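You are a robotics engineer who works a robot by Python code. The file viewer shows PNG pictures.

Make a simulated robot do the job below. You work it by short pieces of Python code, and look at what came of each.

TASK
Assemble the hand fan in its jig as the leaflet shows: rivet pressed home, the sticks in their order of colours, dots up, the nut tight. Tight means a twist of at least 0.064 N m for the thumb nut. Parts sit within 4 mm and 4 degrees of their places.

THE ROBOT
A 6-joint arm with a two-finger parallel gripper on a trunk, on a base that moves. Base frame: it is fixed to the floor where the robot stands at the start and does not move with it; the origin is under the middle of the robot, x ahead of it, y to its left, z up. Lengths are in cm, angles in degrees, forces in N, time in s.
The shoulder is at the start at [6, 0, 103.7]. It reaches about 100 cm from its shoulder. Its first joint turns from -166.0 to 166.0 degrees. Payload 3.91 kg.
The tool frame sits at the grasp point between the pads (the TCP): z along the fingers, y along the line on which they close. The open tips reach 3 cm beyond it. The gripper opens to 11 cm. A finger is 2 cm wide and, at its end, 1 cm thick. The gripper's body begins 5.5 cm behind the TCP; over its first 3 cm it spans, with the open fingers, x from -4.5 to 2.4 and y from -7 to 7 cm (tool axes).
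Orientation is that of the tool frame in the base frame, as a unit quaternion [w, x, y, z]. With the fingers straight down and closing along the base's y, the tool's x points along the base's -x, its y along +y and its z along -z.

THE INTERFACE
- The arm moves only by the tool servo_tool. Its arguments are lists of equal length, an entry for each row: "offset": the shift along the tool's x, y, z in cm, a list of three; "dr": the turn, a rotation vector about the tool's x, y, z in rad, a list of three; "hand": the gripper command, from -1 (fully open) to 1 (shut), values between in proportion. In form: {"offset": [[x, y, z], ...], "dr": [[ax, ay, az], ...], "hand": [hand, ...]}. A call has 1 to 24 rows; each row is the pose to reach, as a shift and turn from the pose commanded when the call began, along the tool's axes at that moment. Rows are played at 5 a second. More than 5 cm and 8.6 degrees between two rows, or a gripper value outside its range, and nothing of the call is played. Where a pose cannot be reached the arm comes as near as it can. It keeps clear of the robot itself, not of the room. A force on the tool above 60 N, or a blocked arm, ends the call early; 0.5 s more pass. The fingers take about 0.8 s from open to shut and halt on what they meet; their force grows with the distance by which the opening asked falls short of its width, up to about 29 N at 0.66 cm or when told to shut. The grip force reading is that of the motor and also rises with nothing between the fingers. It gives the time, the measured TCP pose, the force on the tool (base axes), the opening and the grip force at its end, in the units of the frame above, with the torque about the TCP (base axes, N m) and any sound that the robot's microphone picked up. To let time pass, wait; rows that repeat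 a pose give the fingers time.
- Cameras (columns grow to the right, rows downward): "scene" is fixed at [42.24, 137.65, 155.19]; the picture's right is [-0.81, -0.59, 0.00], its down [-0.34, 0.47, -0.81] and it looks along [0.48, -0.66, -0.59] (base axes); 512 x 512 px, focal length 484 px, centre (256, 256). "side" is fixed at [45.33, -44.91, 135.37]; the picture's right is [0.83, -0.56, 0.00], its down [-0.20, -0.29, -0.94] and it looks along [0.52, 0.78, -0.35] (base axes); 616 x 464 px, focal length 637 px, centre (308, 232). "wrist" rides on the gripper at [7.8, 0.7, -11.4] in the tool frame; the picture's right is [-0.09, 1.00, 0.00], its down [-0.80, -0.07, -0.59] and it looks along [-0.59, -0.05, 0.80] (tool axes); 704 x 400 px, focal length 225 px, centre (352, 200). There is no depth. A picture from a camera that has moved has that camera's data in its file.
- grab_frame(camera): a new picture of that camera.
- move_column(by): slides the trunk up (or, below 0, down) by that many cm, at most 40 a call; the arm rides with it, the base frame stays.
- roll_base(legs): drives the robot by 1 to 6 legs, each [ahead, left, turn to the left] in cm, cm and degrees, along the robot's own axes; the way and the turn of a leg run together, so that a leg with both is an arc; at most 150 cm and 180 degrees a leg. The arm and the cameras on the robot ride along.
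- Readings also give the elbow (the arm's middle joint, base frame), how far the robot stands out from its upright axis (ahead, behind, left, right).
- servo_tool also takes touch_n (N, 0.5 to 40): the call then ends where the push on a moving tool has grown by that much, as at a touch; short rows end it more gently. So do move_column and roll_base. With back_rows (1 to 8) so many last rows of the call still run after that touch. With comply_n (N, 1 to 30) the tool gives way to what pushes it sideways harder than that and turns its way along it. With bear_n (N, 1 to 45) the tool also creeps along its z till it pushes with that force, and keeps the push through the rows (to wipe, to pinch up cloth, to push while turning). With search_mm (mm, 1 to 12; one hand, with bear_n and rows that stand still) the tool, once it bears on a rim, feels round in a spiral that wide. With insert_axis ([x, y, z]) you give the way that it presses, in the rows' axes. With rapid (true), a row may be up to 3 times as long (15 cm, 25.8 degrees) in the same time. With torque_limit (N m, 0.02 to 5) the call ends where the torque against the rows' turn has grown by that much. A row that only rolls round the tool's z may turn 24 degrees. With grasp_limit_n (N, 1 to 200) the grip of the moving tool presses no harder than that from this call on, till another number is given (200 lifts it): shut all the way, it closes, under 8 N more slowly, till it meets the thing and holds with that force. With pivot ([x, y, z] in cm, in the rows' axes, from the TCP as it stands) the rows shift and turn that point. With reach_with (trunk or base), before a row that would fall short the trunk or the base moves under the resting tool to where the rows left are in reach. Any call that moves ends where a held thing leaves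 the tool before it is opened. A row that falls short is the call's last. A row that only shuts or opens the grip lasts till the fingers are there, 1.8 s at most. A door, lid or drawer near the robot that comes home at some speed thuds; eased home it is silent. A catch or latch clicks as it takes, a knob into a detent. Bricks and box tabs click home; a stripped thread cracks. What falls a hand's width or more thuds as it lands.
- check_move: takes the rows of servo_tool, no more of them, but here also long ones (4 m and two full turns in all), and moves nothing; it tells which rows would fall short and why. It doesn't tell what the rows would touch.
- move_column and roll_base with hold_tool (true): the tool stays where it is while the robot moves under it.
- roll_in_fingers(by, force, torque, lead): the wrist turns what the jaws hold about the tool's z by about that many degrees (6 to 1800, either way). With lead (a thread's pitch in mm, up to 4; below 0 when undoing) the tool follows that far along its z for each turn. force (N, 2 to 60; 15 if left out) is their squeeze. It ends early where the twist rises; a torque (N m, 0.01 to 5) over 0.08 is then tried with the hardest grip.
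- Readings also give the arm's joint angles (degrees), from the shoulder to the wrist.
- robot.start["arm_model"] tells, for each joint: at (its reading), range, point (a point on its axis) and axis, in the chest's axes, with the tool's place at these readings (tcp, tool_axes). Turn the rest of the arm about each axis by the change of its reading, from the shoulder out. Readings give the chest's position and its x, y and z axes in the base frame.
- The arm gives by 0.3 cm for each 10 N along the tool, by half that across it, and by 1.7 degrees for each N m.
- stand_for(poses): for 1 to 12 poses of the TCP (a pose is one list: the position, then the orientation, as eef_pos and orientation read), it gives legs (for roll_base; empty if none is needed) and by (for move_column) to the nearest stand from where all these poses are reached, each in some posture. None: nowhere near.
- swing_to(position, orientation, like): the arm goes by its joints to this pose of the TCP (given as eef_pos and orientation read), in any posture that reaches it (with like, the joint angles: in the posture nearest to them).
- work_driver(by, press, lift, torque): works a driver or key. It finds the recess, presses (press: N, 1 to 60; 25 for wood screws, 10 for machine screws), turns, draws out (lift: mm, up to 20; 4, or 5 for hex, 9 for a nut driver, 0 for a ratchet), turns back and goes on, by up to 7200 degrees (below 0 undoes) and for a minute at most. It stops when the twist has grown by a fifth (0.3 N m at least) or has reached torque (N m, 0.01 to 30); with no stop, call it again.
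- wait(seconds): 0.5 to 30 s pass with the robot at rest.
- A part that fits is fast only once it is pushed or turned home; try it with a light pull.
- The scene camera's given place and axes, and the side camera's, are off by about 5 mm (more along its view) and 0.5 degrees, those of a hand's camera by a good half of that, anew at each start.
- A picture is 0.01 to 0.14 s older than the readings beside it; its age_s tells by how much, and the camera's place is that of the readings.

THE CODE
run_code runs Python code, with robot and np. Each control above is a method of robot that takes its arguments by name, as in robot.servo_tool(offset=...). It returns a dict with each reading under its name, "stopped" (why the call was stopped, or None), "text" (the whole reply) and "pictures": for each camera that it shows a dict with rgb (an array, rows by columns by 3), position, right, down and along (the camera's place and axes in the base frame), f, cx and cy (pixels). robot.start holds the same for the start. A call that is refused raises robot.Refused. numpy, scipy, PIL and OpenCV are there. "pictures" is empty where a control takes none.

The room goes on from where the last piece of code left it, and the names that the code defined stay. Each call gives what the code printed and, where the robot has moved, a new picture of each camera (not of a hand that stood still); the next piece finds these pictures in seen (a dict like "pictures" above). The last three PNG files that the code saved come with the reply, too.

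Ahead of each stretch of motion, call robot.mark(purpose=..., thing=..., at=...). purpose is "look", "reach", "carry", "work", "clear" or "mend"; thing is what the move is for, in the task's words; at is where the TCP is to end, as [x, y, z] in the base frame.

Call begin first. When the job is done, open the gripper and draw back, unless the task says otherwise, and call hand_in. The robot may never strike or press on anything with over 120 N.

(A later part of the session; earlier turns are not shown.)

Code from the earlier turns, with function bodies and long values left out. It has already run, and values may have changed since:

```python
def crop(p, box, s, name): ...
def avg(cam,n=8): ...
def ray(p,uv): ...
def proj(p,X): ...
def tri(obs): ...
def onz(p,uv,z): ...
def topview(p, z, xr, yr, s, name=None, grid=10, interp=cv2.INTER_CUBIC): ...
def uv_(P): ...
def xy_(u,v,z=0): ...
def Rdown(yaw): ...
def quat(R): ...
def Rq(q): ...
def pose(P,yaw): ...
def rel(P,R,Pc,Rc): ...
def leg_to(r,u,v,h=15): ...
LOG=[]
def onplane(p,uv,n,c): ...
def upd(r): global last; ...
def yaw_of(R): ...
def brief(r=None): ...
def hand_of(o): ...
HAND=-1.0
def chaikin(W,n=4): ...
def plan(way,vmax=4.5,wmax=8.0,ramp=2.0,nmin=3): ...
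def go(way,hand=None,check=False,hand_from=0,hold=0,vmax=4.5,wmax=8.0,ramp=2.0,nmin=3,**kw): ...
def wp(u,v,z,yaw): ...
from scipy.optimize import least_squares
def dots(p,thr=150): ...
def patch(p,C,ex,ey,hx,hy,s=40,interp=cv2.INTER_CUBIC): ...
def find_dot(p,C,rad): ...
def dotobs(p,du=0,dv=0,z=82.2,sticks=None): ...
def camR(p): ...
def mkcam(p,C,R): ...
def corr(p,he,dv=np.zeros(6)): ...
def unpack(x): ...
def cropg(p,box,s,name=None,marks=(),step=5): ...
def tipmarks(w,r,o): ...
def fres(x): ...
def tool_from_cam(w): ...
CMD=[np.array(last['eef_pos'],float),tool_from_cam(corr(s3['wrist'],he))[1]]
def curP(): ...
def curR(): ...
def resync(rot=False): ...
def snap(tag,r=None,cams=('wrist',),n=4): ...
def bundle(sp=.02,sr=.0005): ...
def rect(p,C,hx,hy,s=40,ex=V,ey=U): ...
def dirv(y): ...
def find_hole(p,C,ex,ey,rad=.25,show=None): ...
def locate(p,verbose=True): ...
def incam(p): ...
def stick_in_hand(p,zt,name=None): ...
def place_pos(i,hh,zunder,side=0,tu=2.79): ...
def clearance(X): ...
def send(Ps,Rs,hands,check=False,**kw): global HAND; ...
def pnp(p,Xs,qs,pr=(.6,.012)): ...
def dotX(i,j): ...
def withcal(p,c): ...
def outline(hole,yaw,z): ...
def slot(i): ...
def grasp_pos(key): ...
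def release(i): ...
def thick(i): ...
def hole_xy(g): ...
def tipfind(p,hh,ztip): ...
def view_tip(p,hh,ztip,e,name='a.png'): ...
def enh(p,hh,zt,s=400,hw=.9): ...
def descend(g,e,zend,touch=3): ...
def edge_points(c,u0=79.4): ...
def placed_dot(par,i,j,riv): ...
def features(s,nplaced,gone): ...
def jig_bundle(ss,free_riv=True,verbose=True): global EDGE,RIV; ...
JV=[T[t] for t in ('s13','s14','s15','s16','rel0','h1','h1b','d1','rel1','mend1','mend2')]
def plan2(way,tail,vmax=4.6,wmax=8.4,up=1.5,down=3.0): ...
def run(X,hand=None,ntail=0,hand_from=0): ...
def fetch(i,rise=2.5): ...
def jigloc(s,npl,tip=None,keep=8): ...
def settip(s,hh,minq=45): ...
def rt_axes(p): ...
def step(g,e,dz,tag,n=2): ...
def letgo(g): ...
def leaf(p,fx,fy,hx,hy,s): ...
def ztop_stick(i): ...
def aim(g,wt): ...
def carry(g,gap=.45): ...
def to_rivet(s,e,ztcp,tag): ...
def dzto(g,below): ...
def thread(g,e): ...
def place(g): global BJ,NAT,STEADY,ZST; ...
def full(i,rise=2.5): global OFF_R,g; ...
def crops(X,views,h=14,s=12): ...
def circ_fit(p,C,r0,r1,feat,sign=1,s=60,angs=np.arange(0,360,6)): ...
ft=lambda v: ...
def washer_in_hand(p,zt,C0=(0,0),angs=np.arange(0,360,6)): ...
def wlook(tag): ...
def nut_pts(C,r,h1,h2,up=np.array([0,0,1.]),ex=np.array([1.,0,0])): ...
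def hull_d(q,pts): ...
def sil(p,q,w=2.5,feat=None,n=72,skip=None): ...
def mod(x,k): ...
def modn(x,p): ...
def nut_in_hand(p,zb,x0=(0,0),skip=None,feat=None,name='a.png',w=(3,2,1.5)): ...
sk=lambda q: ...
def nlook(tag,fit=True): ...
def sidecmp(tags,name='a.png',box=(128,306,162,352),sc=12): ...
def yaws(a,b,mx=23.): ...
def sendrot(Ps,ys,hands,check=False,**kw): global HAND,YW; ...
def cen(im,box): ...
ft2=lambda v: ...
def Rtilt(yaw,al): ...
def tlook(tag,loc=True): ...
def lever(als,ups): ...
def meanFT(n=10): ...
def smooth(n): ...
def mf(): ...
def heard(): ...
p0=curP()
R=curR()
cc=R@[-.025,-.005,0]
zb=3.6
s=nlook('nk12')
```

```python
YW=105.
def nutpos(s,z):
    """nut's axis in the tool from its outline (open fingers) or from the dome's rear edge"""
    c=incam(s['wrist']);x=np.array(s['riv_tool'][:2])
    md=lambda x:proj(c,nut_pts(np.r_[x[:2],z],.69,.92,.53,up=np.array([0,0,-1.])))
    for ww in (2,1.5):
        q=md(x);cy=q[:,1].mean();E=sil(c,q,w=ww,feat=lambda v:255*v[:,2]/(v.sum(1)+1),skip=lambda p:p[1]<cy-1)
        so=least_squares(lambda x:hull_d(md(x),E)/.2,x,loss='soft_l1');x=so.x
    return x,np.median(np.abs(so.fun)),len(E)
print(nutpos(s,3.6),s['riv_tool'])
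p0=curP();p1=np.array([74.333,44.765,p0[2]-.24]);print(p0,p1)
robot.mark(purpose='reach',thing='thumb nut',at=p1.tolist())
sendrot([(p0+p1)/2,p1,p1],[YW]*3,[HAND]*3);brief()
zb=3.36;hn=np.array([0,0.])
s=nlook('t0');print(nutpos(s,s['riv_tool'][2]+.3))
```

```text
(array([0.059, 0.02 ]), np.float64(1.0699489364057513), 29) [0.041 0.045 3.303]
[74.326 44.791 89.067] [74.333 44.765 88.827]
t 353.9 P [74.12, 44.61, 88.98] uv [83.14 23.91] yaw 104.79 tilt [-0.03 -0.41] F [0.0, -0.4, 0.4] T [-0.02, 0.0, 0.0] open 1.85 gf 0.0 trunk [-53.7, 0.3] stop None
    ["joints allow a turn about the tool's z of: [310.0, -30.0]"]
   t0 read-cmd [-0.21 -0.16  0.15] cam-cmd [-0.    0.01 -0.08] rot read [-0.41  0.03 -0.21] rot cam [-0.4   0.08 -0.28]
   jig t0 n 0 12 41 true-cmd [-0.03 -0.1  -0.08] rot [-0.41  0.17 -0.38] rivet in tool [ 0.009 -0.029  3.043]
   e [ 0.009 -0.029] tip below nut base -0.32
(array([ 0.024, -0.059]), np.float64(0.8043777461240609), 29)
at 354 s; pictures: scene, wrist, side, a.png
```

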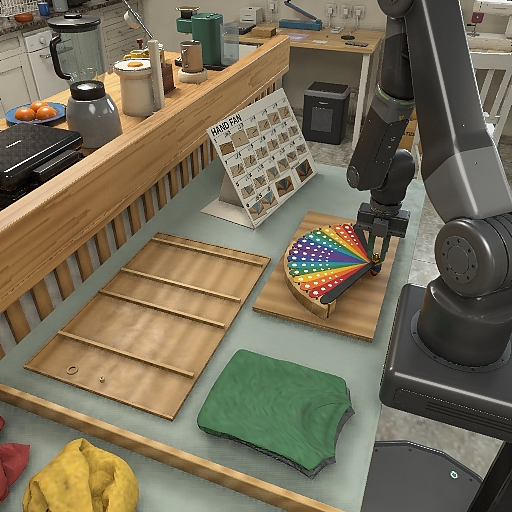

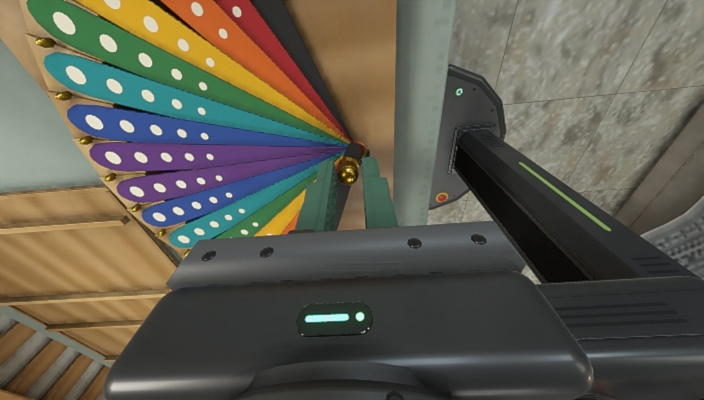

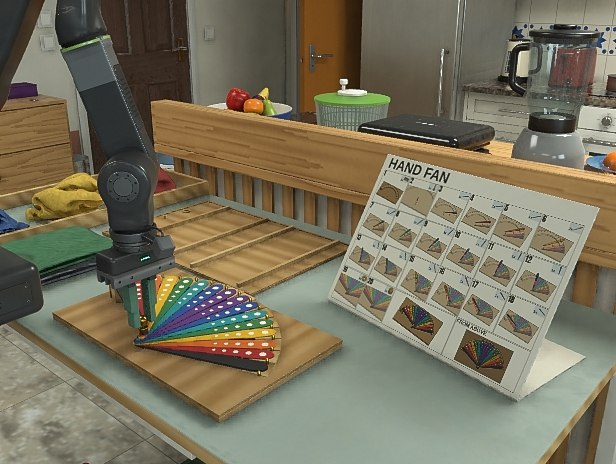

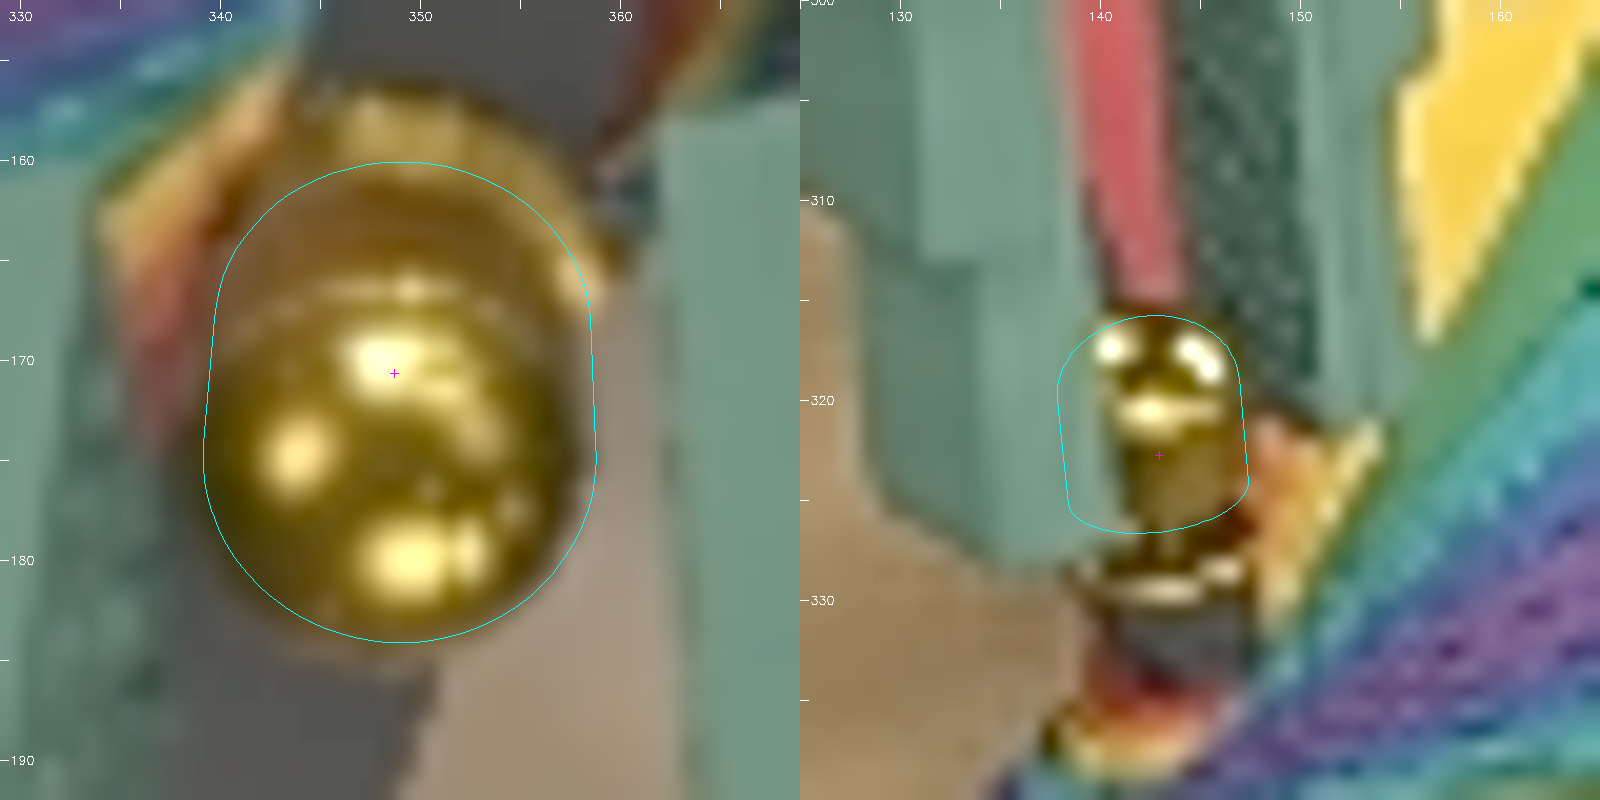

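```python
p1=np.array([74.362,44.765,curP()[2]])
robot.mark(purpose='work',thing='thumb nut',at=(p1-[0,0,.4]).tolist())
sendrot([p1]*4,[YW]*4,[HAND,1,1,1],grasp_limit_n=2.5);brief();print(mf())
s=snap('t1',cams=('wrist','side'),n=10)
```

```text
t 356.0 P [74.24, 44.78, 89.0] uv [83.3  24.04] yaw 105.11 tilt [-0.09  0.07] F [0.3, 0.1, 2.0] T [-0.03, 0.01, -0.01] open 1.47 gf 3.1 trunk [-53.7, 0.3] stop None
    ['mean force: [0.02, 0.04, 1.97]', "joints allow a turn about the tool's z of: [310.0, -30.0]", 'heard: pop']
[-0.033 -0.03  -1.97 ]
   t1 read-cmd [-0.12  0.02  0.17] cam-cmd [0.1  0.17 0.16] rot read [0.07 0.09 0.11] rot cam [-0.01  0.08 -0.03]
at 356 s; pictures: scene, wrist, side
```

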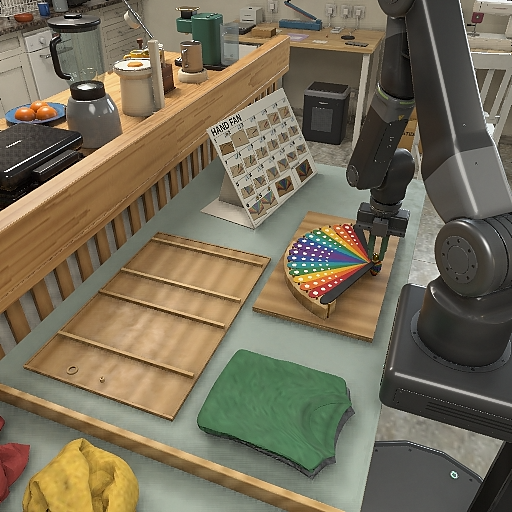

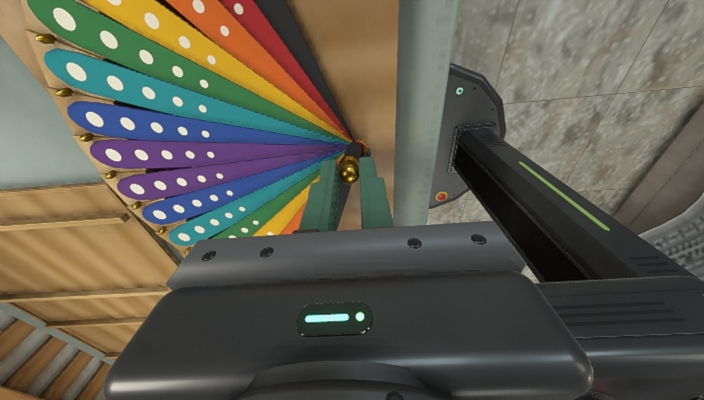

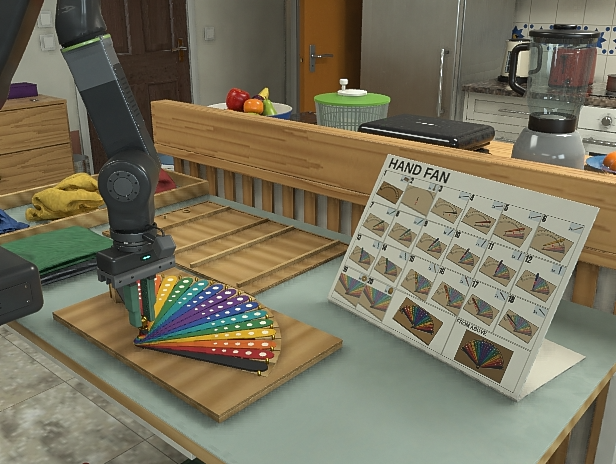

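```python
p1=curP();pL=p1-[0,0,.22]
ys=list(yaws(105.,-175.))
Ps=[p1,pL]+[pL-[0,0,.07*(105-y)/360] for y in ys];yy=[105.]*2+ys
Ps+=[Ps[-1]]*2;yy+=[-175.]*2
sendrot(Ps,yy,[1]*len(yy),grasp_limit_n=200,torque_limit=.08);brief()
s=snap('t2',cams=('wrist','side'),n=10);jigloc(s,16);JV.pop()
cropg(s['wrist'],(325,150,373,195),18,'a.png');
```

```text
t 359.7 P [74.27, 44.76, 88.87] uv [83.32 24.01] yaw -174.96 tilt [-0.11 -0.12] F [-0.7, -0.7, 8.8] T [-0.02, -0.03, 0.03] open 1.42 gf 29.0 trunk [-53.7, 0.3] stop None
    ['mean force: [0.19, -0.17, 7.91]', "joints allow a turn about the tool's z of: [30.0, -310.0]"]
   t2 read-cmd [-0.09 -0.01  0.32] cam-cmd [0.01 0.12 0.23] rot read [-0.12  0.11  0.04] rot cam [-0.13 -0.06 -0.05]
   jig t2 n 0 33 15 true-cmd [-0.02 -0.04  0.08] rot [-0.26 -0.01  0.14] rivet in tool [-0.027  0.072  2.924]
at 360 s; pictures: scene, wrist, side, a.png
```

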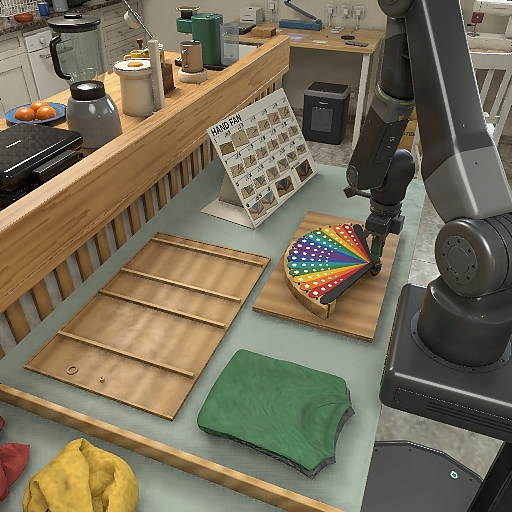

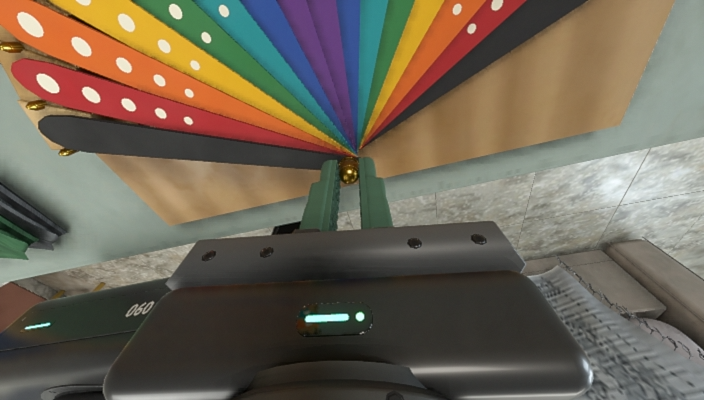

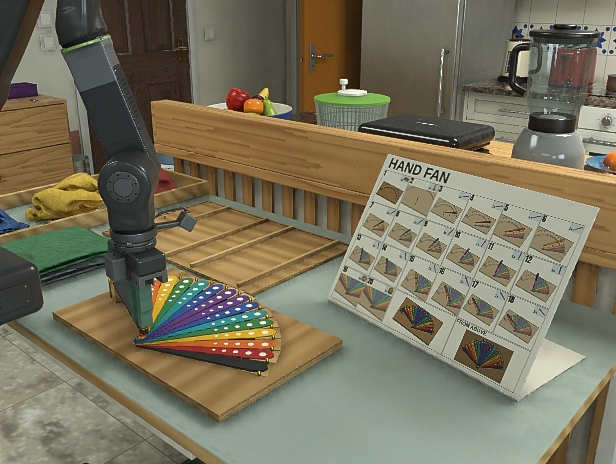

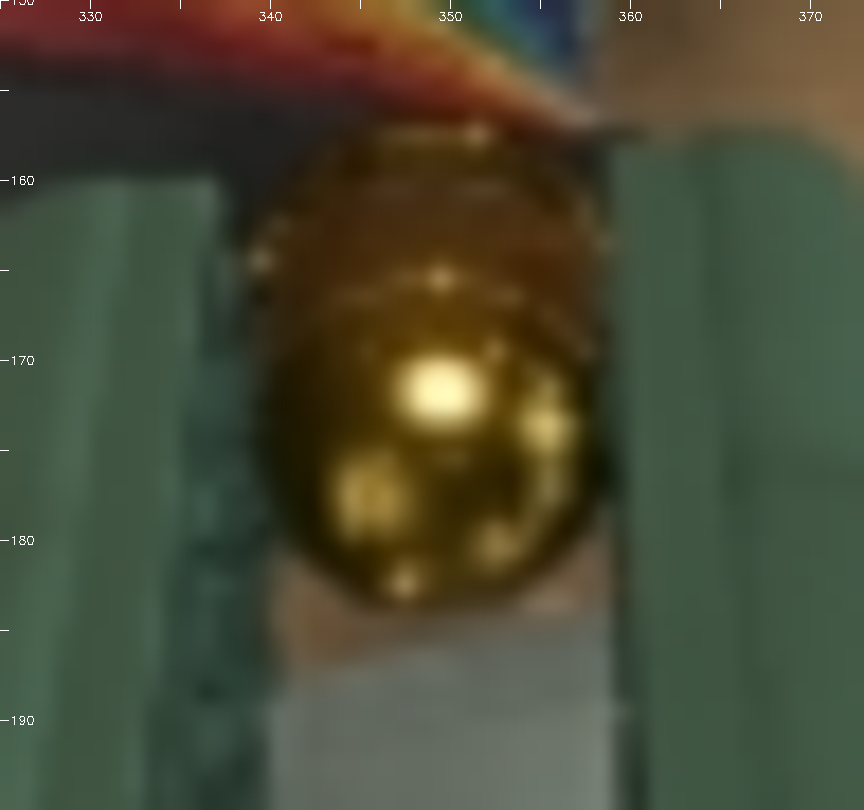

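```python
p1=curP()+[0,0,.24];o=hand_of(2.1)
robot.mark(purpose='mend',thing='rivet',at=(p1-[0,0,.8]).tolist())
sendrot([p1,p1,p1],[-175.]*3,[1,o,o]);brief()
ds=[.25,.5,.7,.85,1.0,1.0,1.0]
sendrot([p1-[0,0,d] for d in ds],[-180.,-185.]+[-187.]*5,[o]*7);brief()
s=snap('e1',cams=('wrist','side'),n=8);sidecmp(['nk12','t2','e1'],box=(124,306,166,354),sc=12)
```

```text
t 360.6 P [74.3, 44.66, 89.02] uv [83.33 23.91] yaw -174.96 tilt [-0.11 -0.01] F [0.4, -1.0, 0.3] T [0.02, 0.02, 0.01] open 2.09 gf 0.0 trunk [-53.7, 0.3] stop None
    ['mean force: [0.19, -0.16, -0.17]', "joints allow a turn about the tool's z of: [30.0, -310.0]"]
t 362.1 P [74.26, 44.8, 88.12] uv [83.32 24.05] yaw 173.12 tilt [-0.23  0.01] F [-0.3, 0.0, 1.6] T [0.03, 0.03, -0.02] open 2.09 gf 0.1 trunk [-53.7, 0.3] stop None
    ['mean force: [0.03, -0.28, 1.15]', "joints allow a turn about the tool's z of: [20.0, -330.0]"]
   e1 read-cmd [-0.1   0.03  0.33] cam-cmd [0.02 0.03 0.18] rot read [0.01 0.23 0.12] rot cam [ 0.04  0.01 -0.05]
at 362 s; pictures: scene, wrist, side, a.png
```

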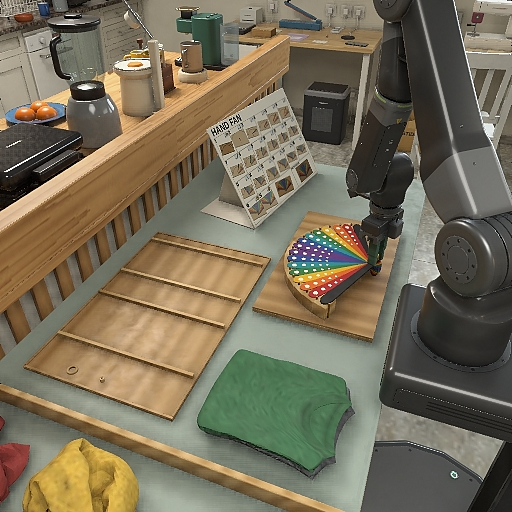

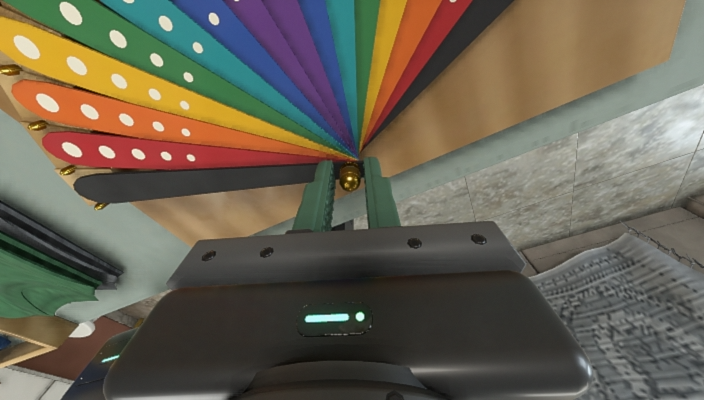

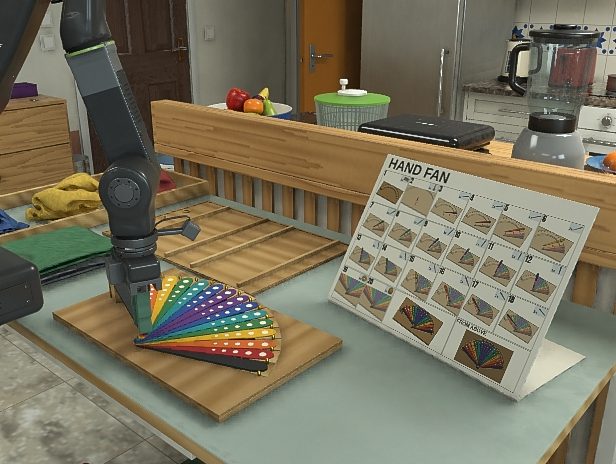

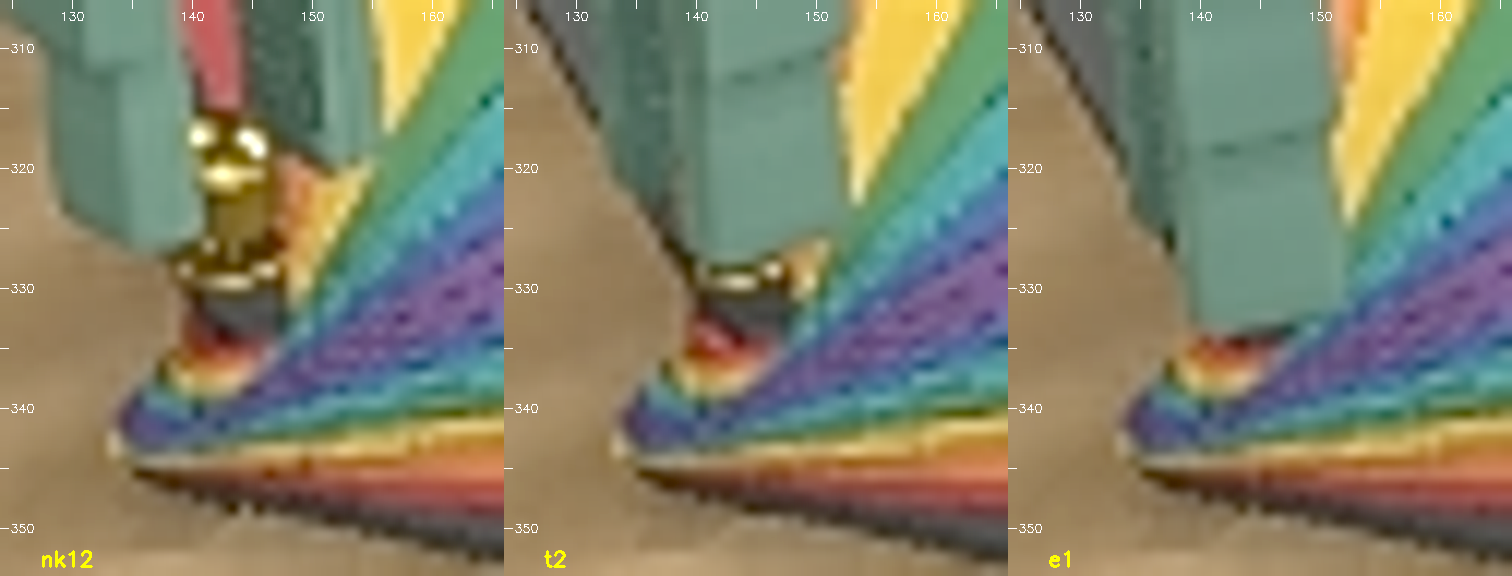

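```python
p1=curP();pE=p1.copy()
ds=[.15,.3,.45,.6,.6,.6]
sendrot([p1-[0,0,d] for d in ds],[-187.]*6,[HAND]*6);brief()
s=snap('e2',cams=('wrist','side'),n=8);sidecmp(['t2','e1','e2'],box=(124,306,166,354),sc=12)
```

```text
t 363.4 P [74.27, 44.8, 88.04] uv [83.33 24.05] yaw 173.23 tilt [0.01 0.23] F [-0.6, -1.3, 19.9] T [0.19, 0.01, 0.02] open 2.06 gf 0.0 trunk [-53.7, 0.3] stop None
    ['mean force: [-0.79, -1.11, 19.93]', "joints allow a turn about the tool's z of: [20.0, -330.0]"]
   e2 read-cmd [-0.09  0.03  0.85] cam-cmd [-0.08  0.15  0.78] rot read [ 0.23 -0.01  0.23] rot cam [ 0.16 -0.27 -0.06]
at 363 s; pictures: scene, wrist, side, a.png
```

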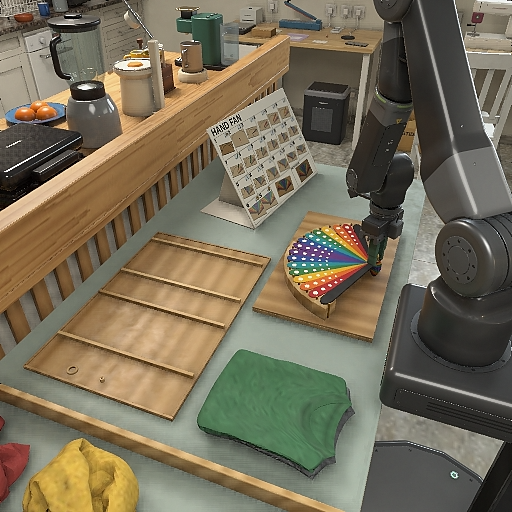

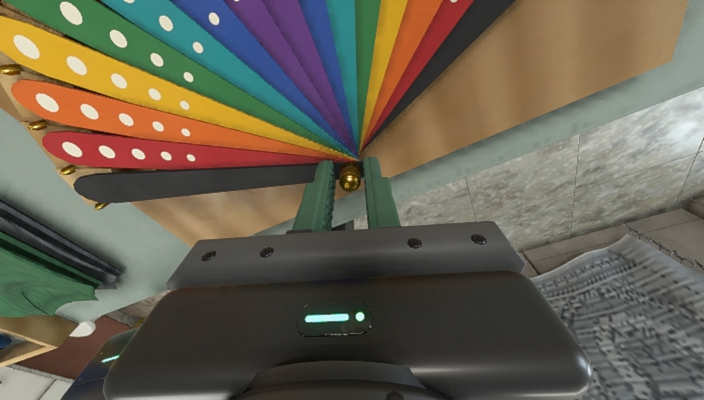

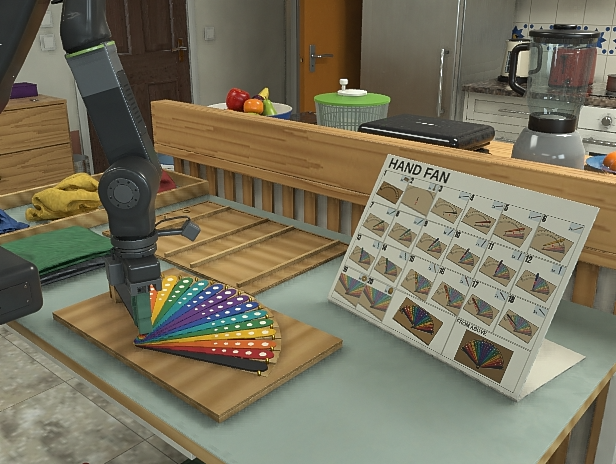

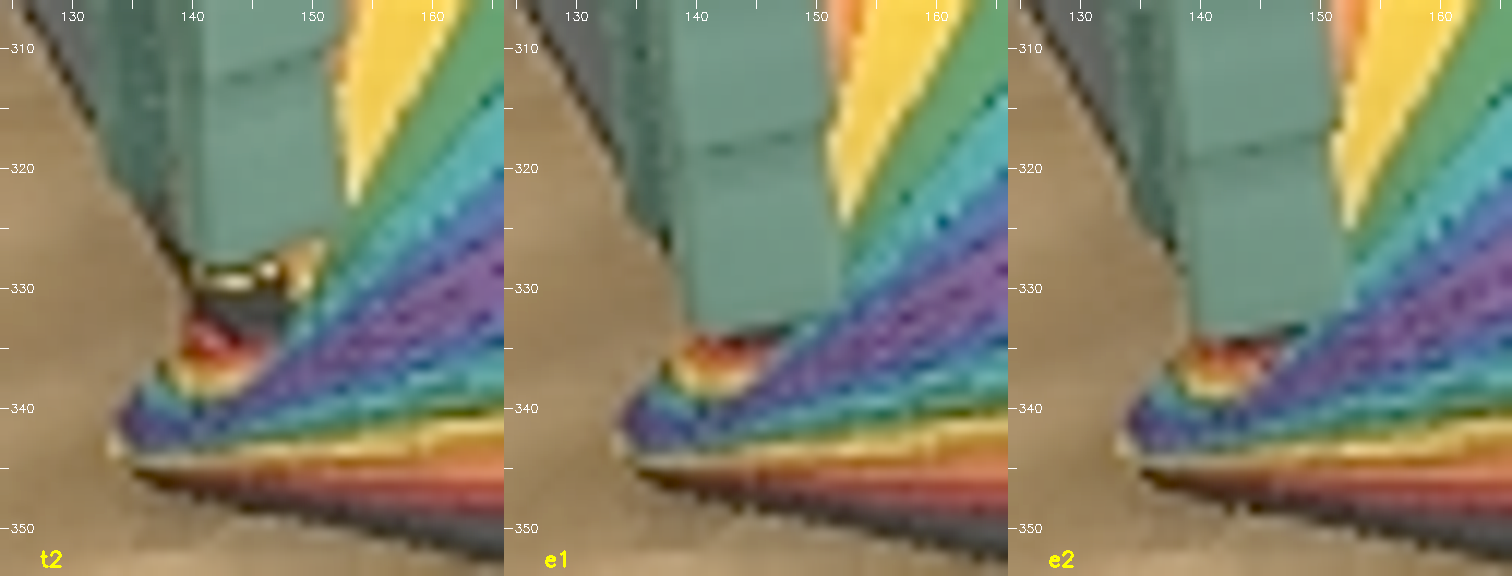

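```python
pG=np.array([74.362,44.765,88.76])
robot.mark(purpose='work',thing='thumb nut',at=pG.tolist())
p0=curP();ys=list(yaws(-187.,105.))
Ps=[pE+[0,0,.1],pG]+[pG]*len(ys);yy=[-187.]*2+ys
sendrot(Ps,yy,[HAND]*len(yy));brief()
s=nlook('t3');sidecmp(['nr1','nk12','t0','t3'],box=(132,308,154,340),sc=19,name='b.png')
T={d['tag']:d for d in LOG}
for k in ('nr1','nk12','t0','t3'):
    im=T[k]['side']['rgb'];print(k,cen(im,(139,315,143,320)),cen(im,(143,315,147,320)),cen(im,(140,319,146,324)),'washer',cen(im,(140,328,146,331)))
```

```text
t 367.0 P [74.37, 44.77, 88.96] uv [83.42 24.  ] yaw 105.37 tilt [-0.23 -0.11] F [-0.1, 0.1, -0.6] T [0.01, 0.02, -0.03] open 2.07 gf 0.0 trunk [-53.7, 0.3] stop None
    ["joints allow a turn about the tool's z of: [310.0, -30.0]"]
   t3 read-cmd [0.01 0.01 0.2 ] cam-cmd [0.07 0.11 0.02] rot read [-0.11  0.23  0.37] rot cam [-0.15  0.12  0.1 ]
   jig t3 n 0 12 40 true-cmd [-0.01 -0.03 -0.08] rot [-0.14  0.29 -0.18] rivet in tool [0.08  0.039 2.97 ]
   e [0.08  0.039] tip below nut base -0.39
nr1 (np.float64(140.67), np.float64(317.52)) (np.float64(144.73), np.float64(317.88)) (np.float64(143.03), np.float64(320.49)) washer (np.float64(143.18), np.float64(329.41))
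nk12 (np.float64(140.51), np.float64(317.3)) (np.float64(145.1), np.float64(317.91)) (np.float64(142.99), np.float64(320.69)) washer (np.float64(143.75), np.float64(329.38))
t0 (np.float64(140.53), np.float64(317.41)) (np.float64(145.09), np.float64(317.91)) (np.float64(143.06), np.float64(320.61)) washer (np.float64(143.78), np.float64(329.38))
t3 (np.float64(140.94), np.float64(318.1)) (np.float64(144.61), np.float64(317.79)) (np.float64(143.2), np.float64(320.53)) washer (np.float64(143.5), np.float64(329.5))
at 367 s; pictures: scene, wrist, side, a.png, b.png
```

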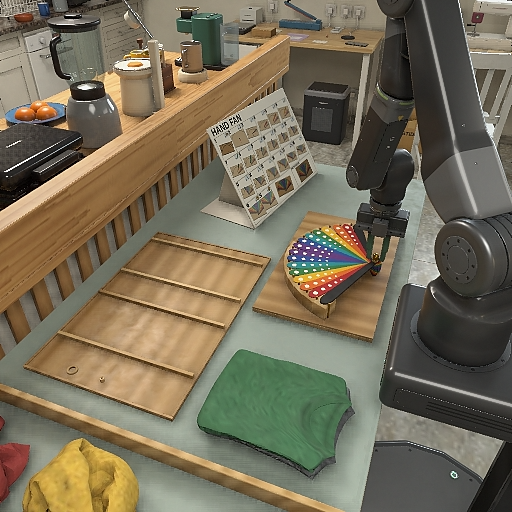

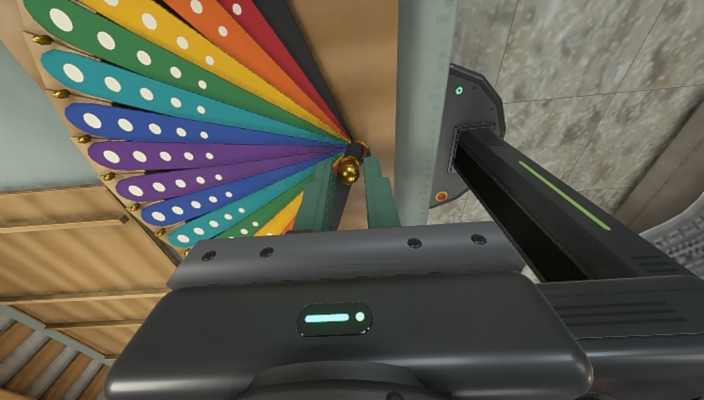

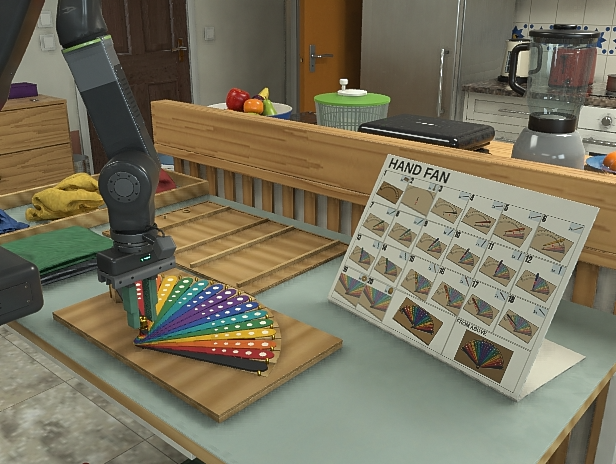

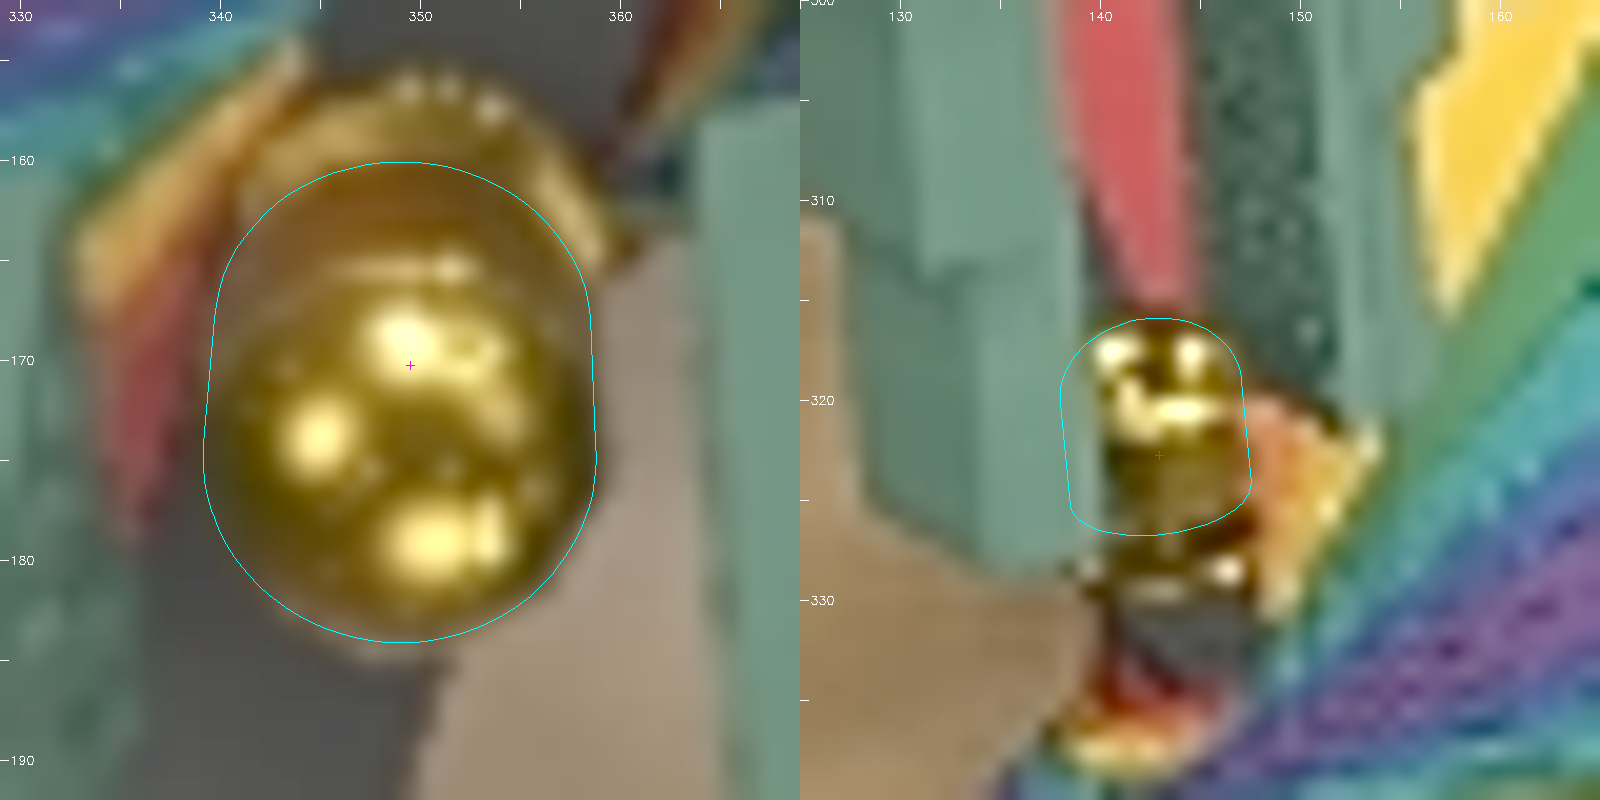

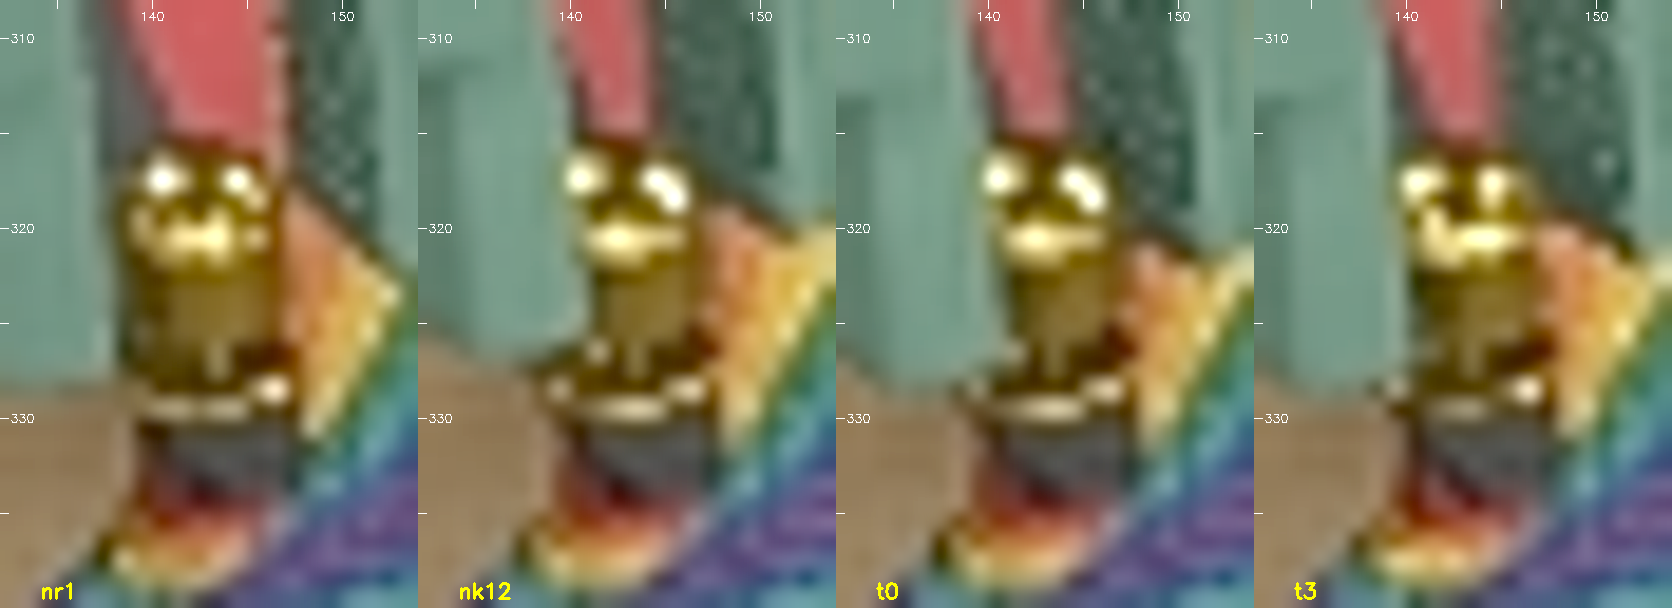

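```python
def topedge(im,cols=(142,143)):
    out=[]
    for c in cols:
        a=im[310:319,c].astype(float);f=(a[:,0]-a[:,1]);r=f[:3].mean();g_=a[:,2]
        w=np.clip(g_/g_[:3].mean(),0,1)[:7];out.append(310+w.sum())
    return np.round(out,2)
for k in ('nh7','nr1','nr5','c0','nk12','t0','t1','t3'):
    print(k,topedge(T[k]['side']['rgb']),T[k]['side']['rgb'][313:318,142].tolist())
for k in ('nr1','nk12','t0','t3'):
    s_=T[k];print(k,nutpos(s_,s_['riv_tool'][2]+.3),s_['riv_tool'].round(3))
```

```text
nh7 [315.24 315.28] [[151, 60, 59], [146, 72, 67], [78, 31, 14], [60, 34, 0], [69, 51, 0]]
nr1 [315.22 315.26] [[156, 62, 61], [149, 73, 68], [79, 30, 13], [59, 32, 0], [69, 50, 0]]
nr5 [315.34 315.11] [[140, 61, 60], [135, 75, 69], [76, 38, 20], [49, 25, 0], [75, 56, 4]]
c0 [314.96 315.23] [[146, 62, 61], [140, 75, 68], [60, 21, 0], [66, 44, 0], [79, 61, 1]]
nk12 [315.02 315.19] [[141, 62, 60], [137, 75, 68], [62, 23, 2], [58, 35, 0], [61, 44, 0]]
t0 [315.03 315.23] [[138, 64, 62], [134, 76, 68], [60, 24, 3], [54, 34, 0], [56, 41, 0]]
t1 [314.95 315.08] [[113, 70, 65], [114, 80, 70], [41, 20, 1], [43, 32, 0], [50, 40, 0]]
t3 [315.35 315.29] [[142, 61, 60], [137, 73, 69], [78, 37, 20], [51, 27, 0], [83, 64, 7]]
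nr1 (array([ 0.045, -0.005]), np.float64(0.766967596667314), 29) [-0.015 -0.008  3.034]
nk12 (array([0.061, 0.02 ]), np.float64(1.2393435275582476), 29) [0.042 0.041 3.299]
t0 (array([ 0.025, -0.06 ]), np.float64(0.7575374965944093), 29) [ 0.011 -0.031  3.044]
t3 (array([0.134, 0.04 ]), np.float64(1.2813622493752064), 29) [0.08  0.039 2.97 ]
at 367 s; pictures: none, as the robot has not moved
```

```python
import inspect
print(brief() if callable(brief) else '')
print(CMD, YW)
from PIL import Image
for c in ['scene','side','wrist']:
    r=robot.grab_frame(camera=c)
    Image.fromarray(r['pictures'][c]['rgb']).save(c+'_now.png')
```

```text
t 367.0 P [74.37, 44.77, 88.96] uv [83.42 24.  ] yaw 105.37 tilt [-0.23 -0.11] F [-0.1, 0.1, -0.6] T [0.01, 0.02, -0.03] open 2.07 gf 0.0 trunk [-53.7, 0.3] stop None
    ["joints allow a turn about the tool's z of: [310.0, -30.0]"]
None
[array([74.362, 44.765, 88.76 ]), array([[ 0.259, -0.966,  0.   ],
       [-0.966, -0.259,  0.   ],
       [ 0.   ,  0.   , -1.   ]])] 105.0
at 367 s; pictures: scene_now.png, side_now.png, wrist_now.png
```

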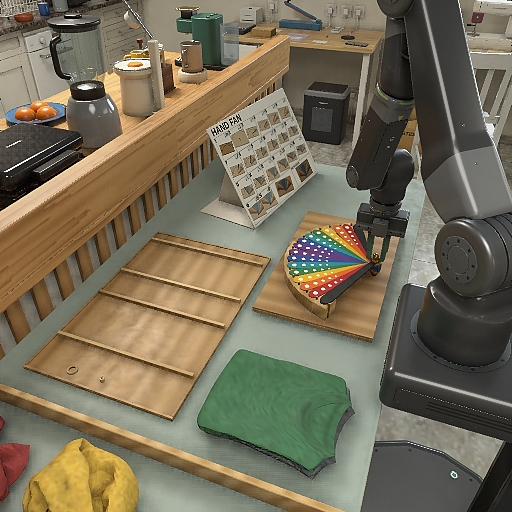

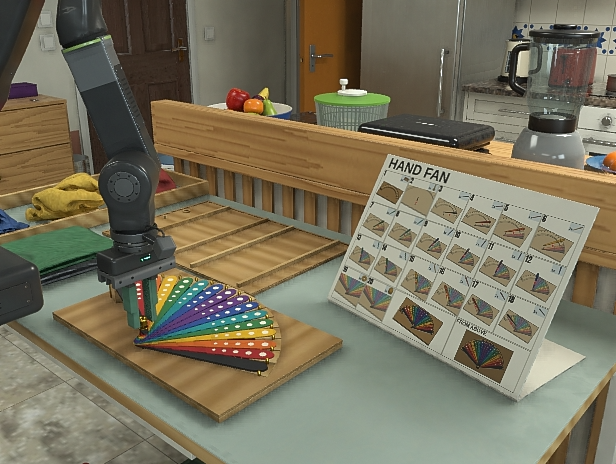

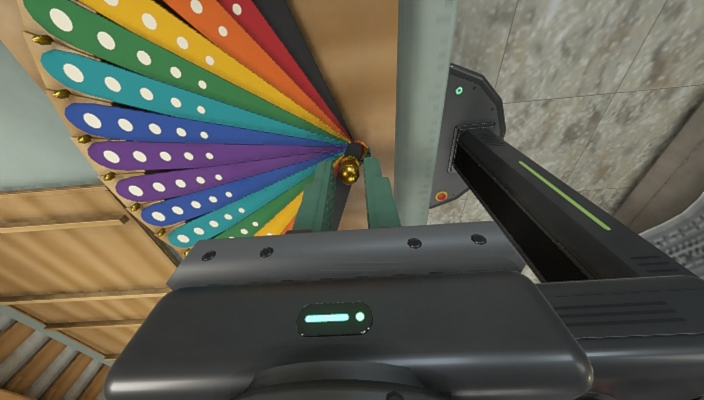

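```python
def stroke(tag,z0,push=.3,a=105.,b=-175.,follow=.04,tl=.08,xy=None):
    xy=CMD[0][:2].copy() if xy is None else xy
    ys=yaws(a,b);n=len(ys)
    Ps=[np.r_[xy,z0]]+[np.r_[xy,z0-push*.6]]+[np.r_[xy,z0-push-follow*(i+1)/n] for i in range(n)]
    Y=[a,a]+list(ys)
    Ps+= [Ps[-1]]*3;Y+=[b]*3
    r=sendrot(Ps,Y,[1]*len(Ps),torque_limit=tl)
    brief();print('mean F tool',mf(),heard())
    return r
def back(z0,a=105.,op=2.07):
    xy=CMD[0][:2].copy();b=YW;ys=yaws(b,a);h=hand_of(op)
    Ps=[np.r_[xy,z0]]*(2+len(ys));Y=[b,b]+list(ys)
    r=sendrot(Ps,Y,[1,h]+[h]*len(ys));brief();print(heard());return r
print(HAND,hand_of(2.07))
s=snap('u0',cams=('wrist','side'),n=12);print(topedge(s['side']['rgb']))
robot.mark(purpose='work',thing='thumb nut',at=[74.36,44.77,88.5])
r=stroke('u1',88.76)
s=snap('u1',cams=('wrist','side'),n=8)
```

```text
0.6181818181818182 0.6236363636363637
   u0 read-cmd [0.01 0.01 0.2 ] cam-cmd [0.07 0.11 0.02] rot read [-0.11  0.23  0.37] rot cam [-0.15  0.12  0.1 ]
[315.33 315.29]
t 371.4 P [74.26, 44.68, 88.73] uv [83.29 23.94] yaw -174.73 tilt [-0.11 -0.01] F [0.5, -0.1, 4.9] T [-0.04, 0.04, -0.01] open 1.35 gf 29.1 trunk [-53.7, 0.3] stop None
    ['mean force: [-0.56, -0.06, 4.38]', "joints allow a turn about the tool's z of: [30.0, -310.0]"]
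mean F tool [-0.563  0.011 -4.38 ] []
   u1 read-cmd [-0.1  -0.09  0.31] cam-cmd [-0.06  0.06  0.14] rot read [-0.    0.11  0.27] rot cam [ 0.11  0.01 -0.05]
at 371 s; pictures: scene, wrist, side
```

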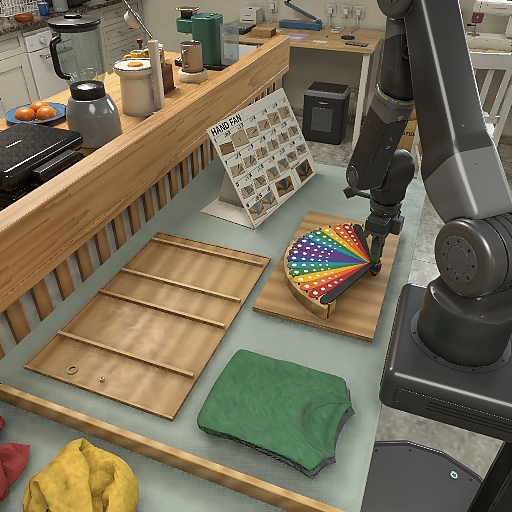

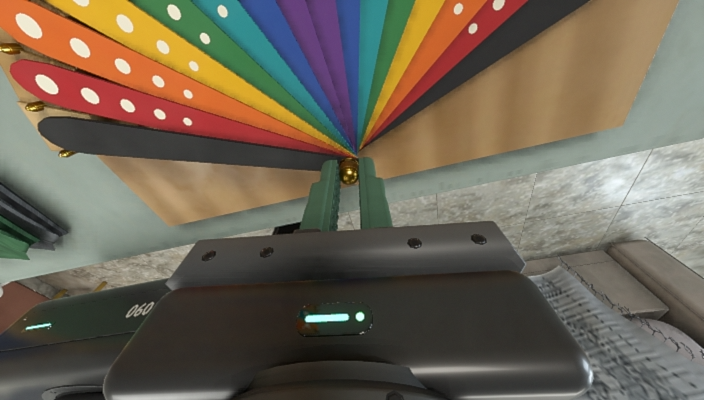

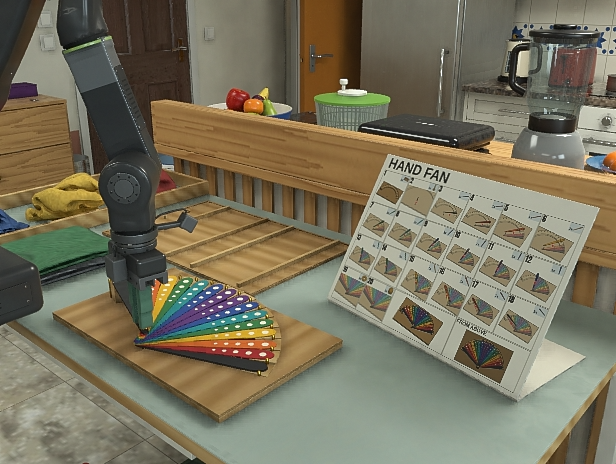

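```python
robot.mark(purpose='work',thing='thumb nut',at=[74.36,44.77,88.58])
r=back(88.58)
s=snap('u2',cams=('wrist','side'),n=12);print(topedge(s['side']['rgb']))
sidecmp(['t0','u0','u2'],'a.png',sc=14)
```

```text
t 375.6 P [74.22, 44.67, 88.61] uv [83.25 23.94] yaw 105.27 tilt [ 0.11 -0.23] F [0.4, -0.1, 0.2] T [-0.01, -0.03, 0.0] open 2.06 gf 0.0 trunk [-53.7, 0.3] stop None
    ["joints allow a turn about the tool's z of: [310.0, -30.0]"]
[]
   u2 read-cmd [-0.14 -0.09  0.03] cam-cmd [-0.15 -0.03  0.01] rot read [-0.23 -0.11  0.27] rot cam [-0.24 -0.12 -0.07]
[316.05 315.81]
at 376 s; pictures: scene, wrist, side, a.png
```

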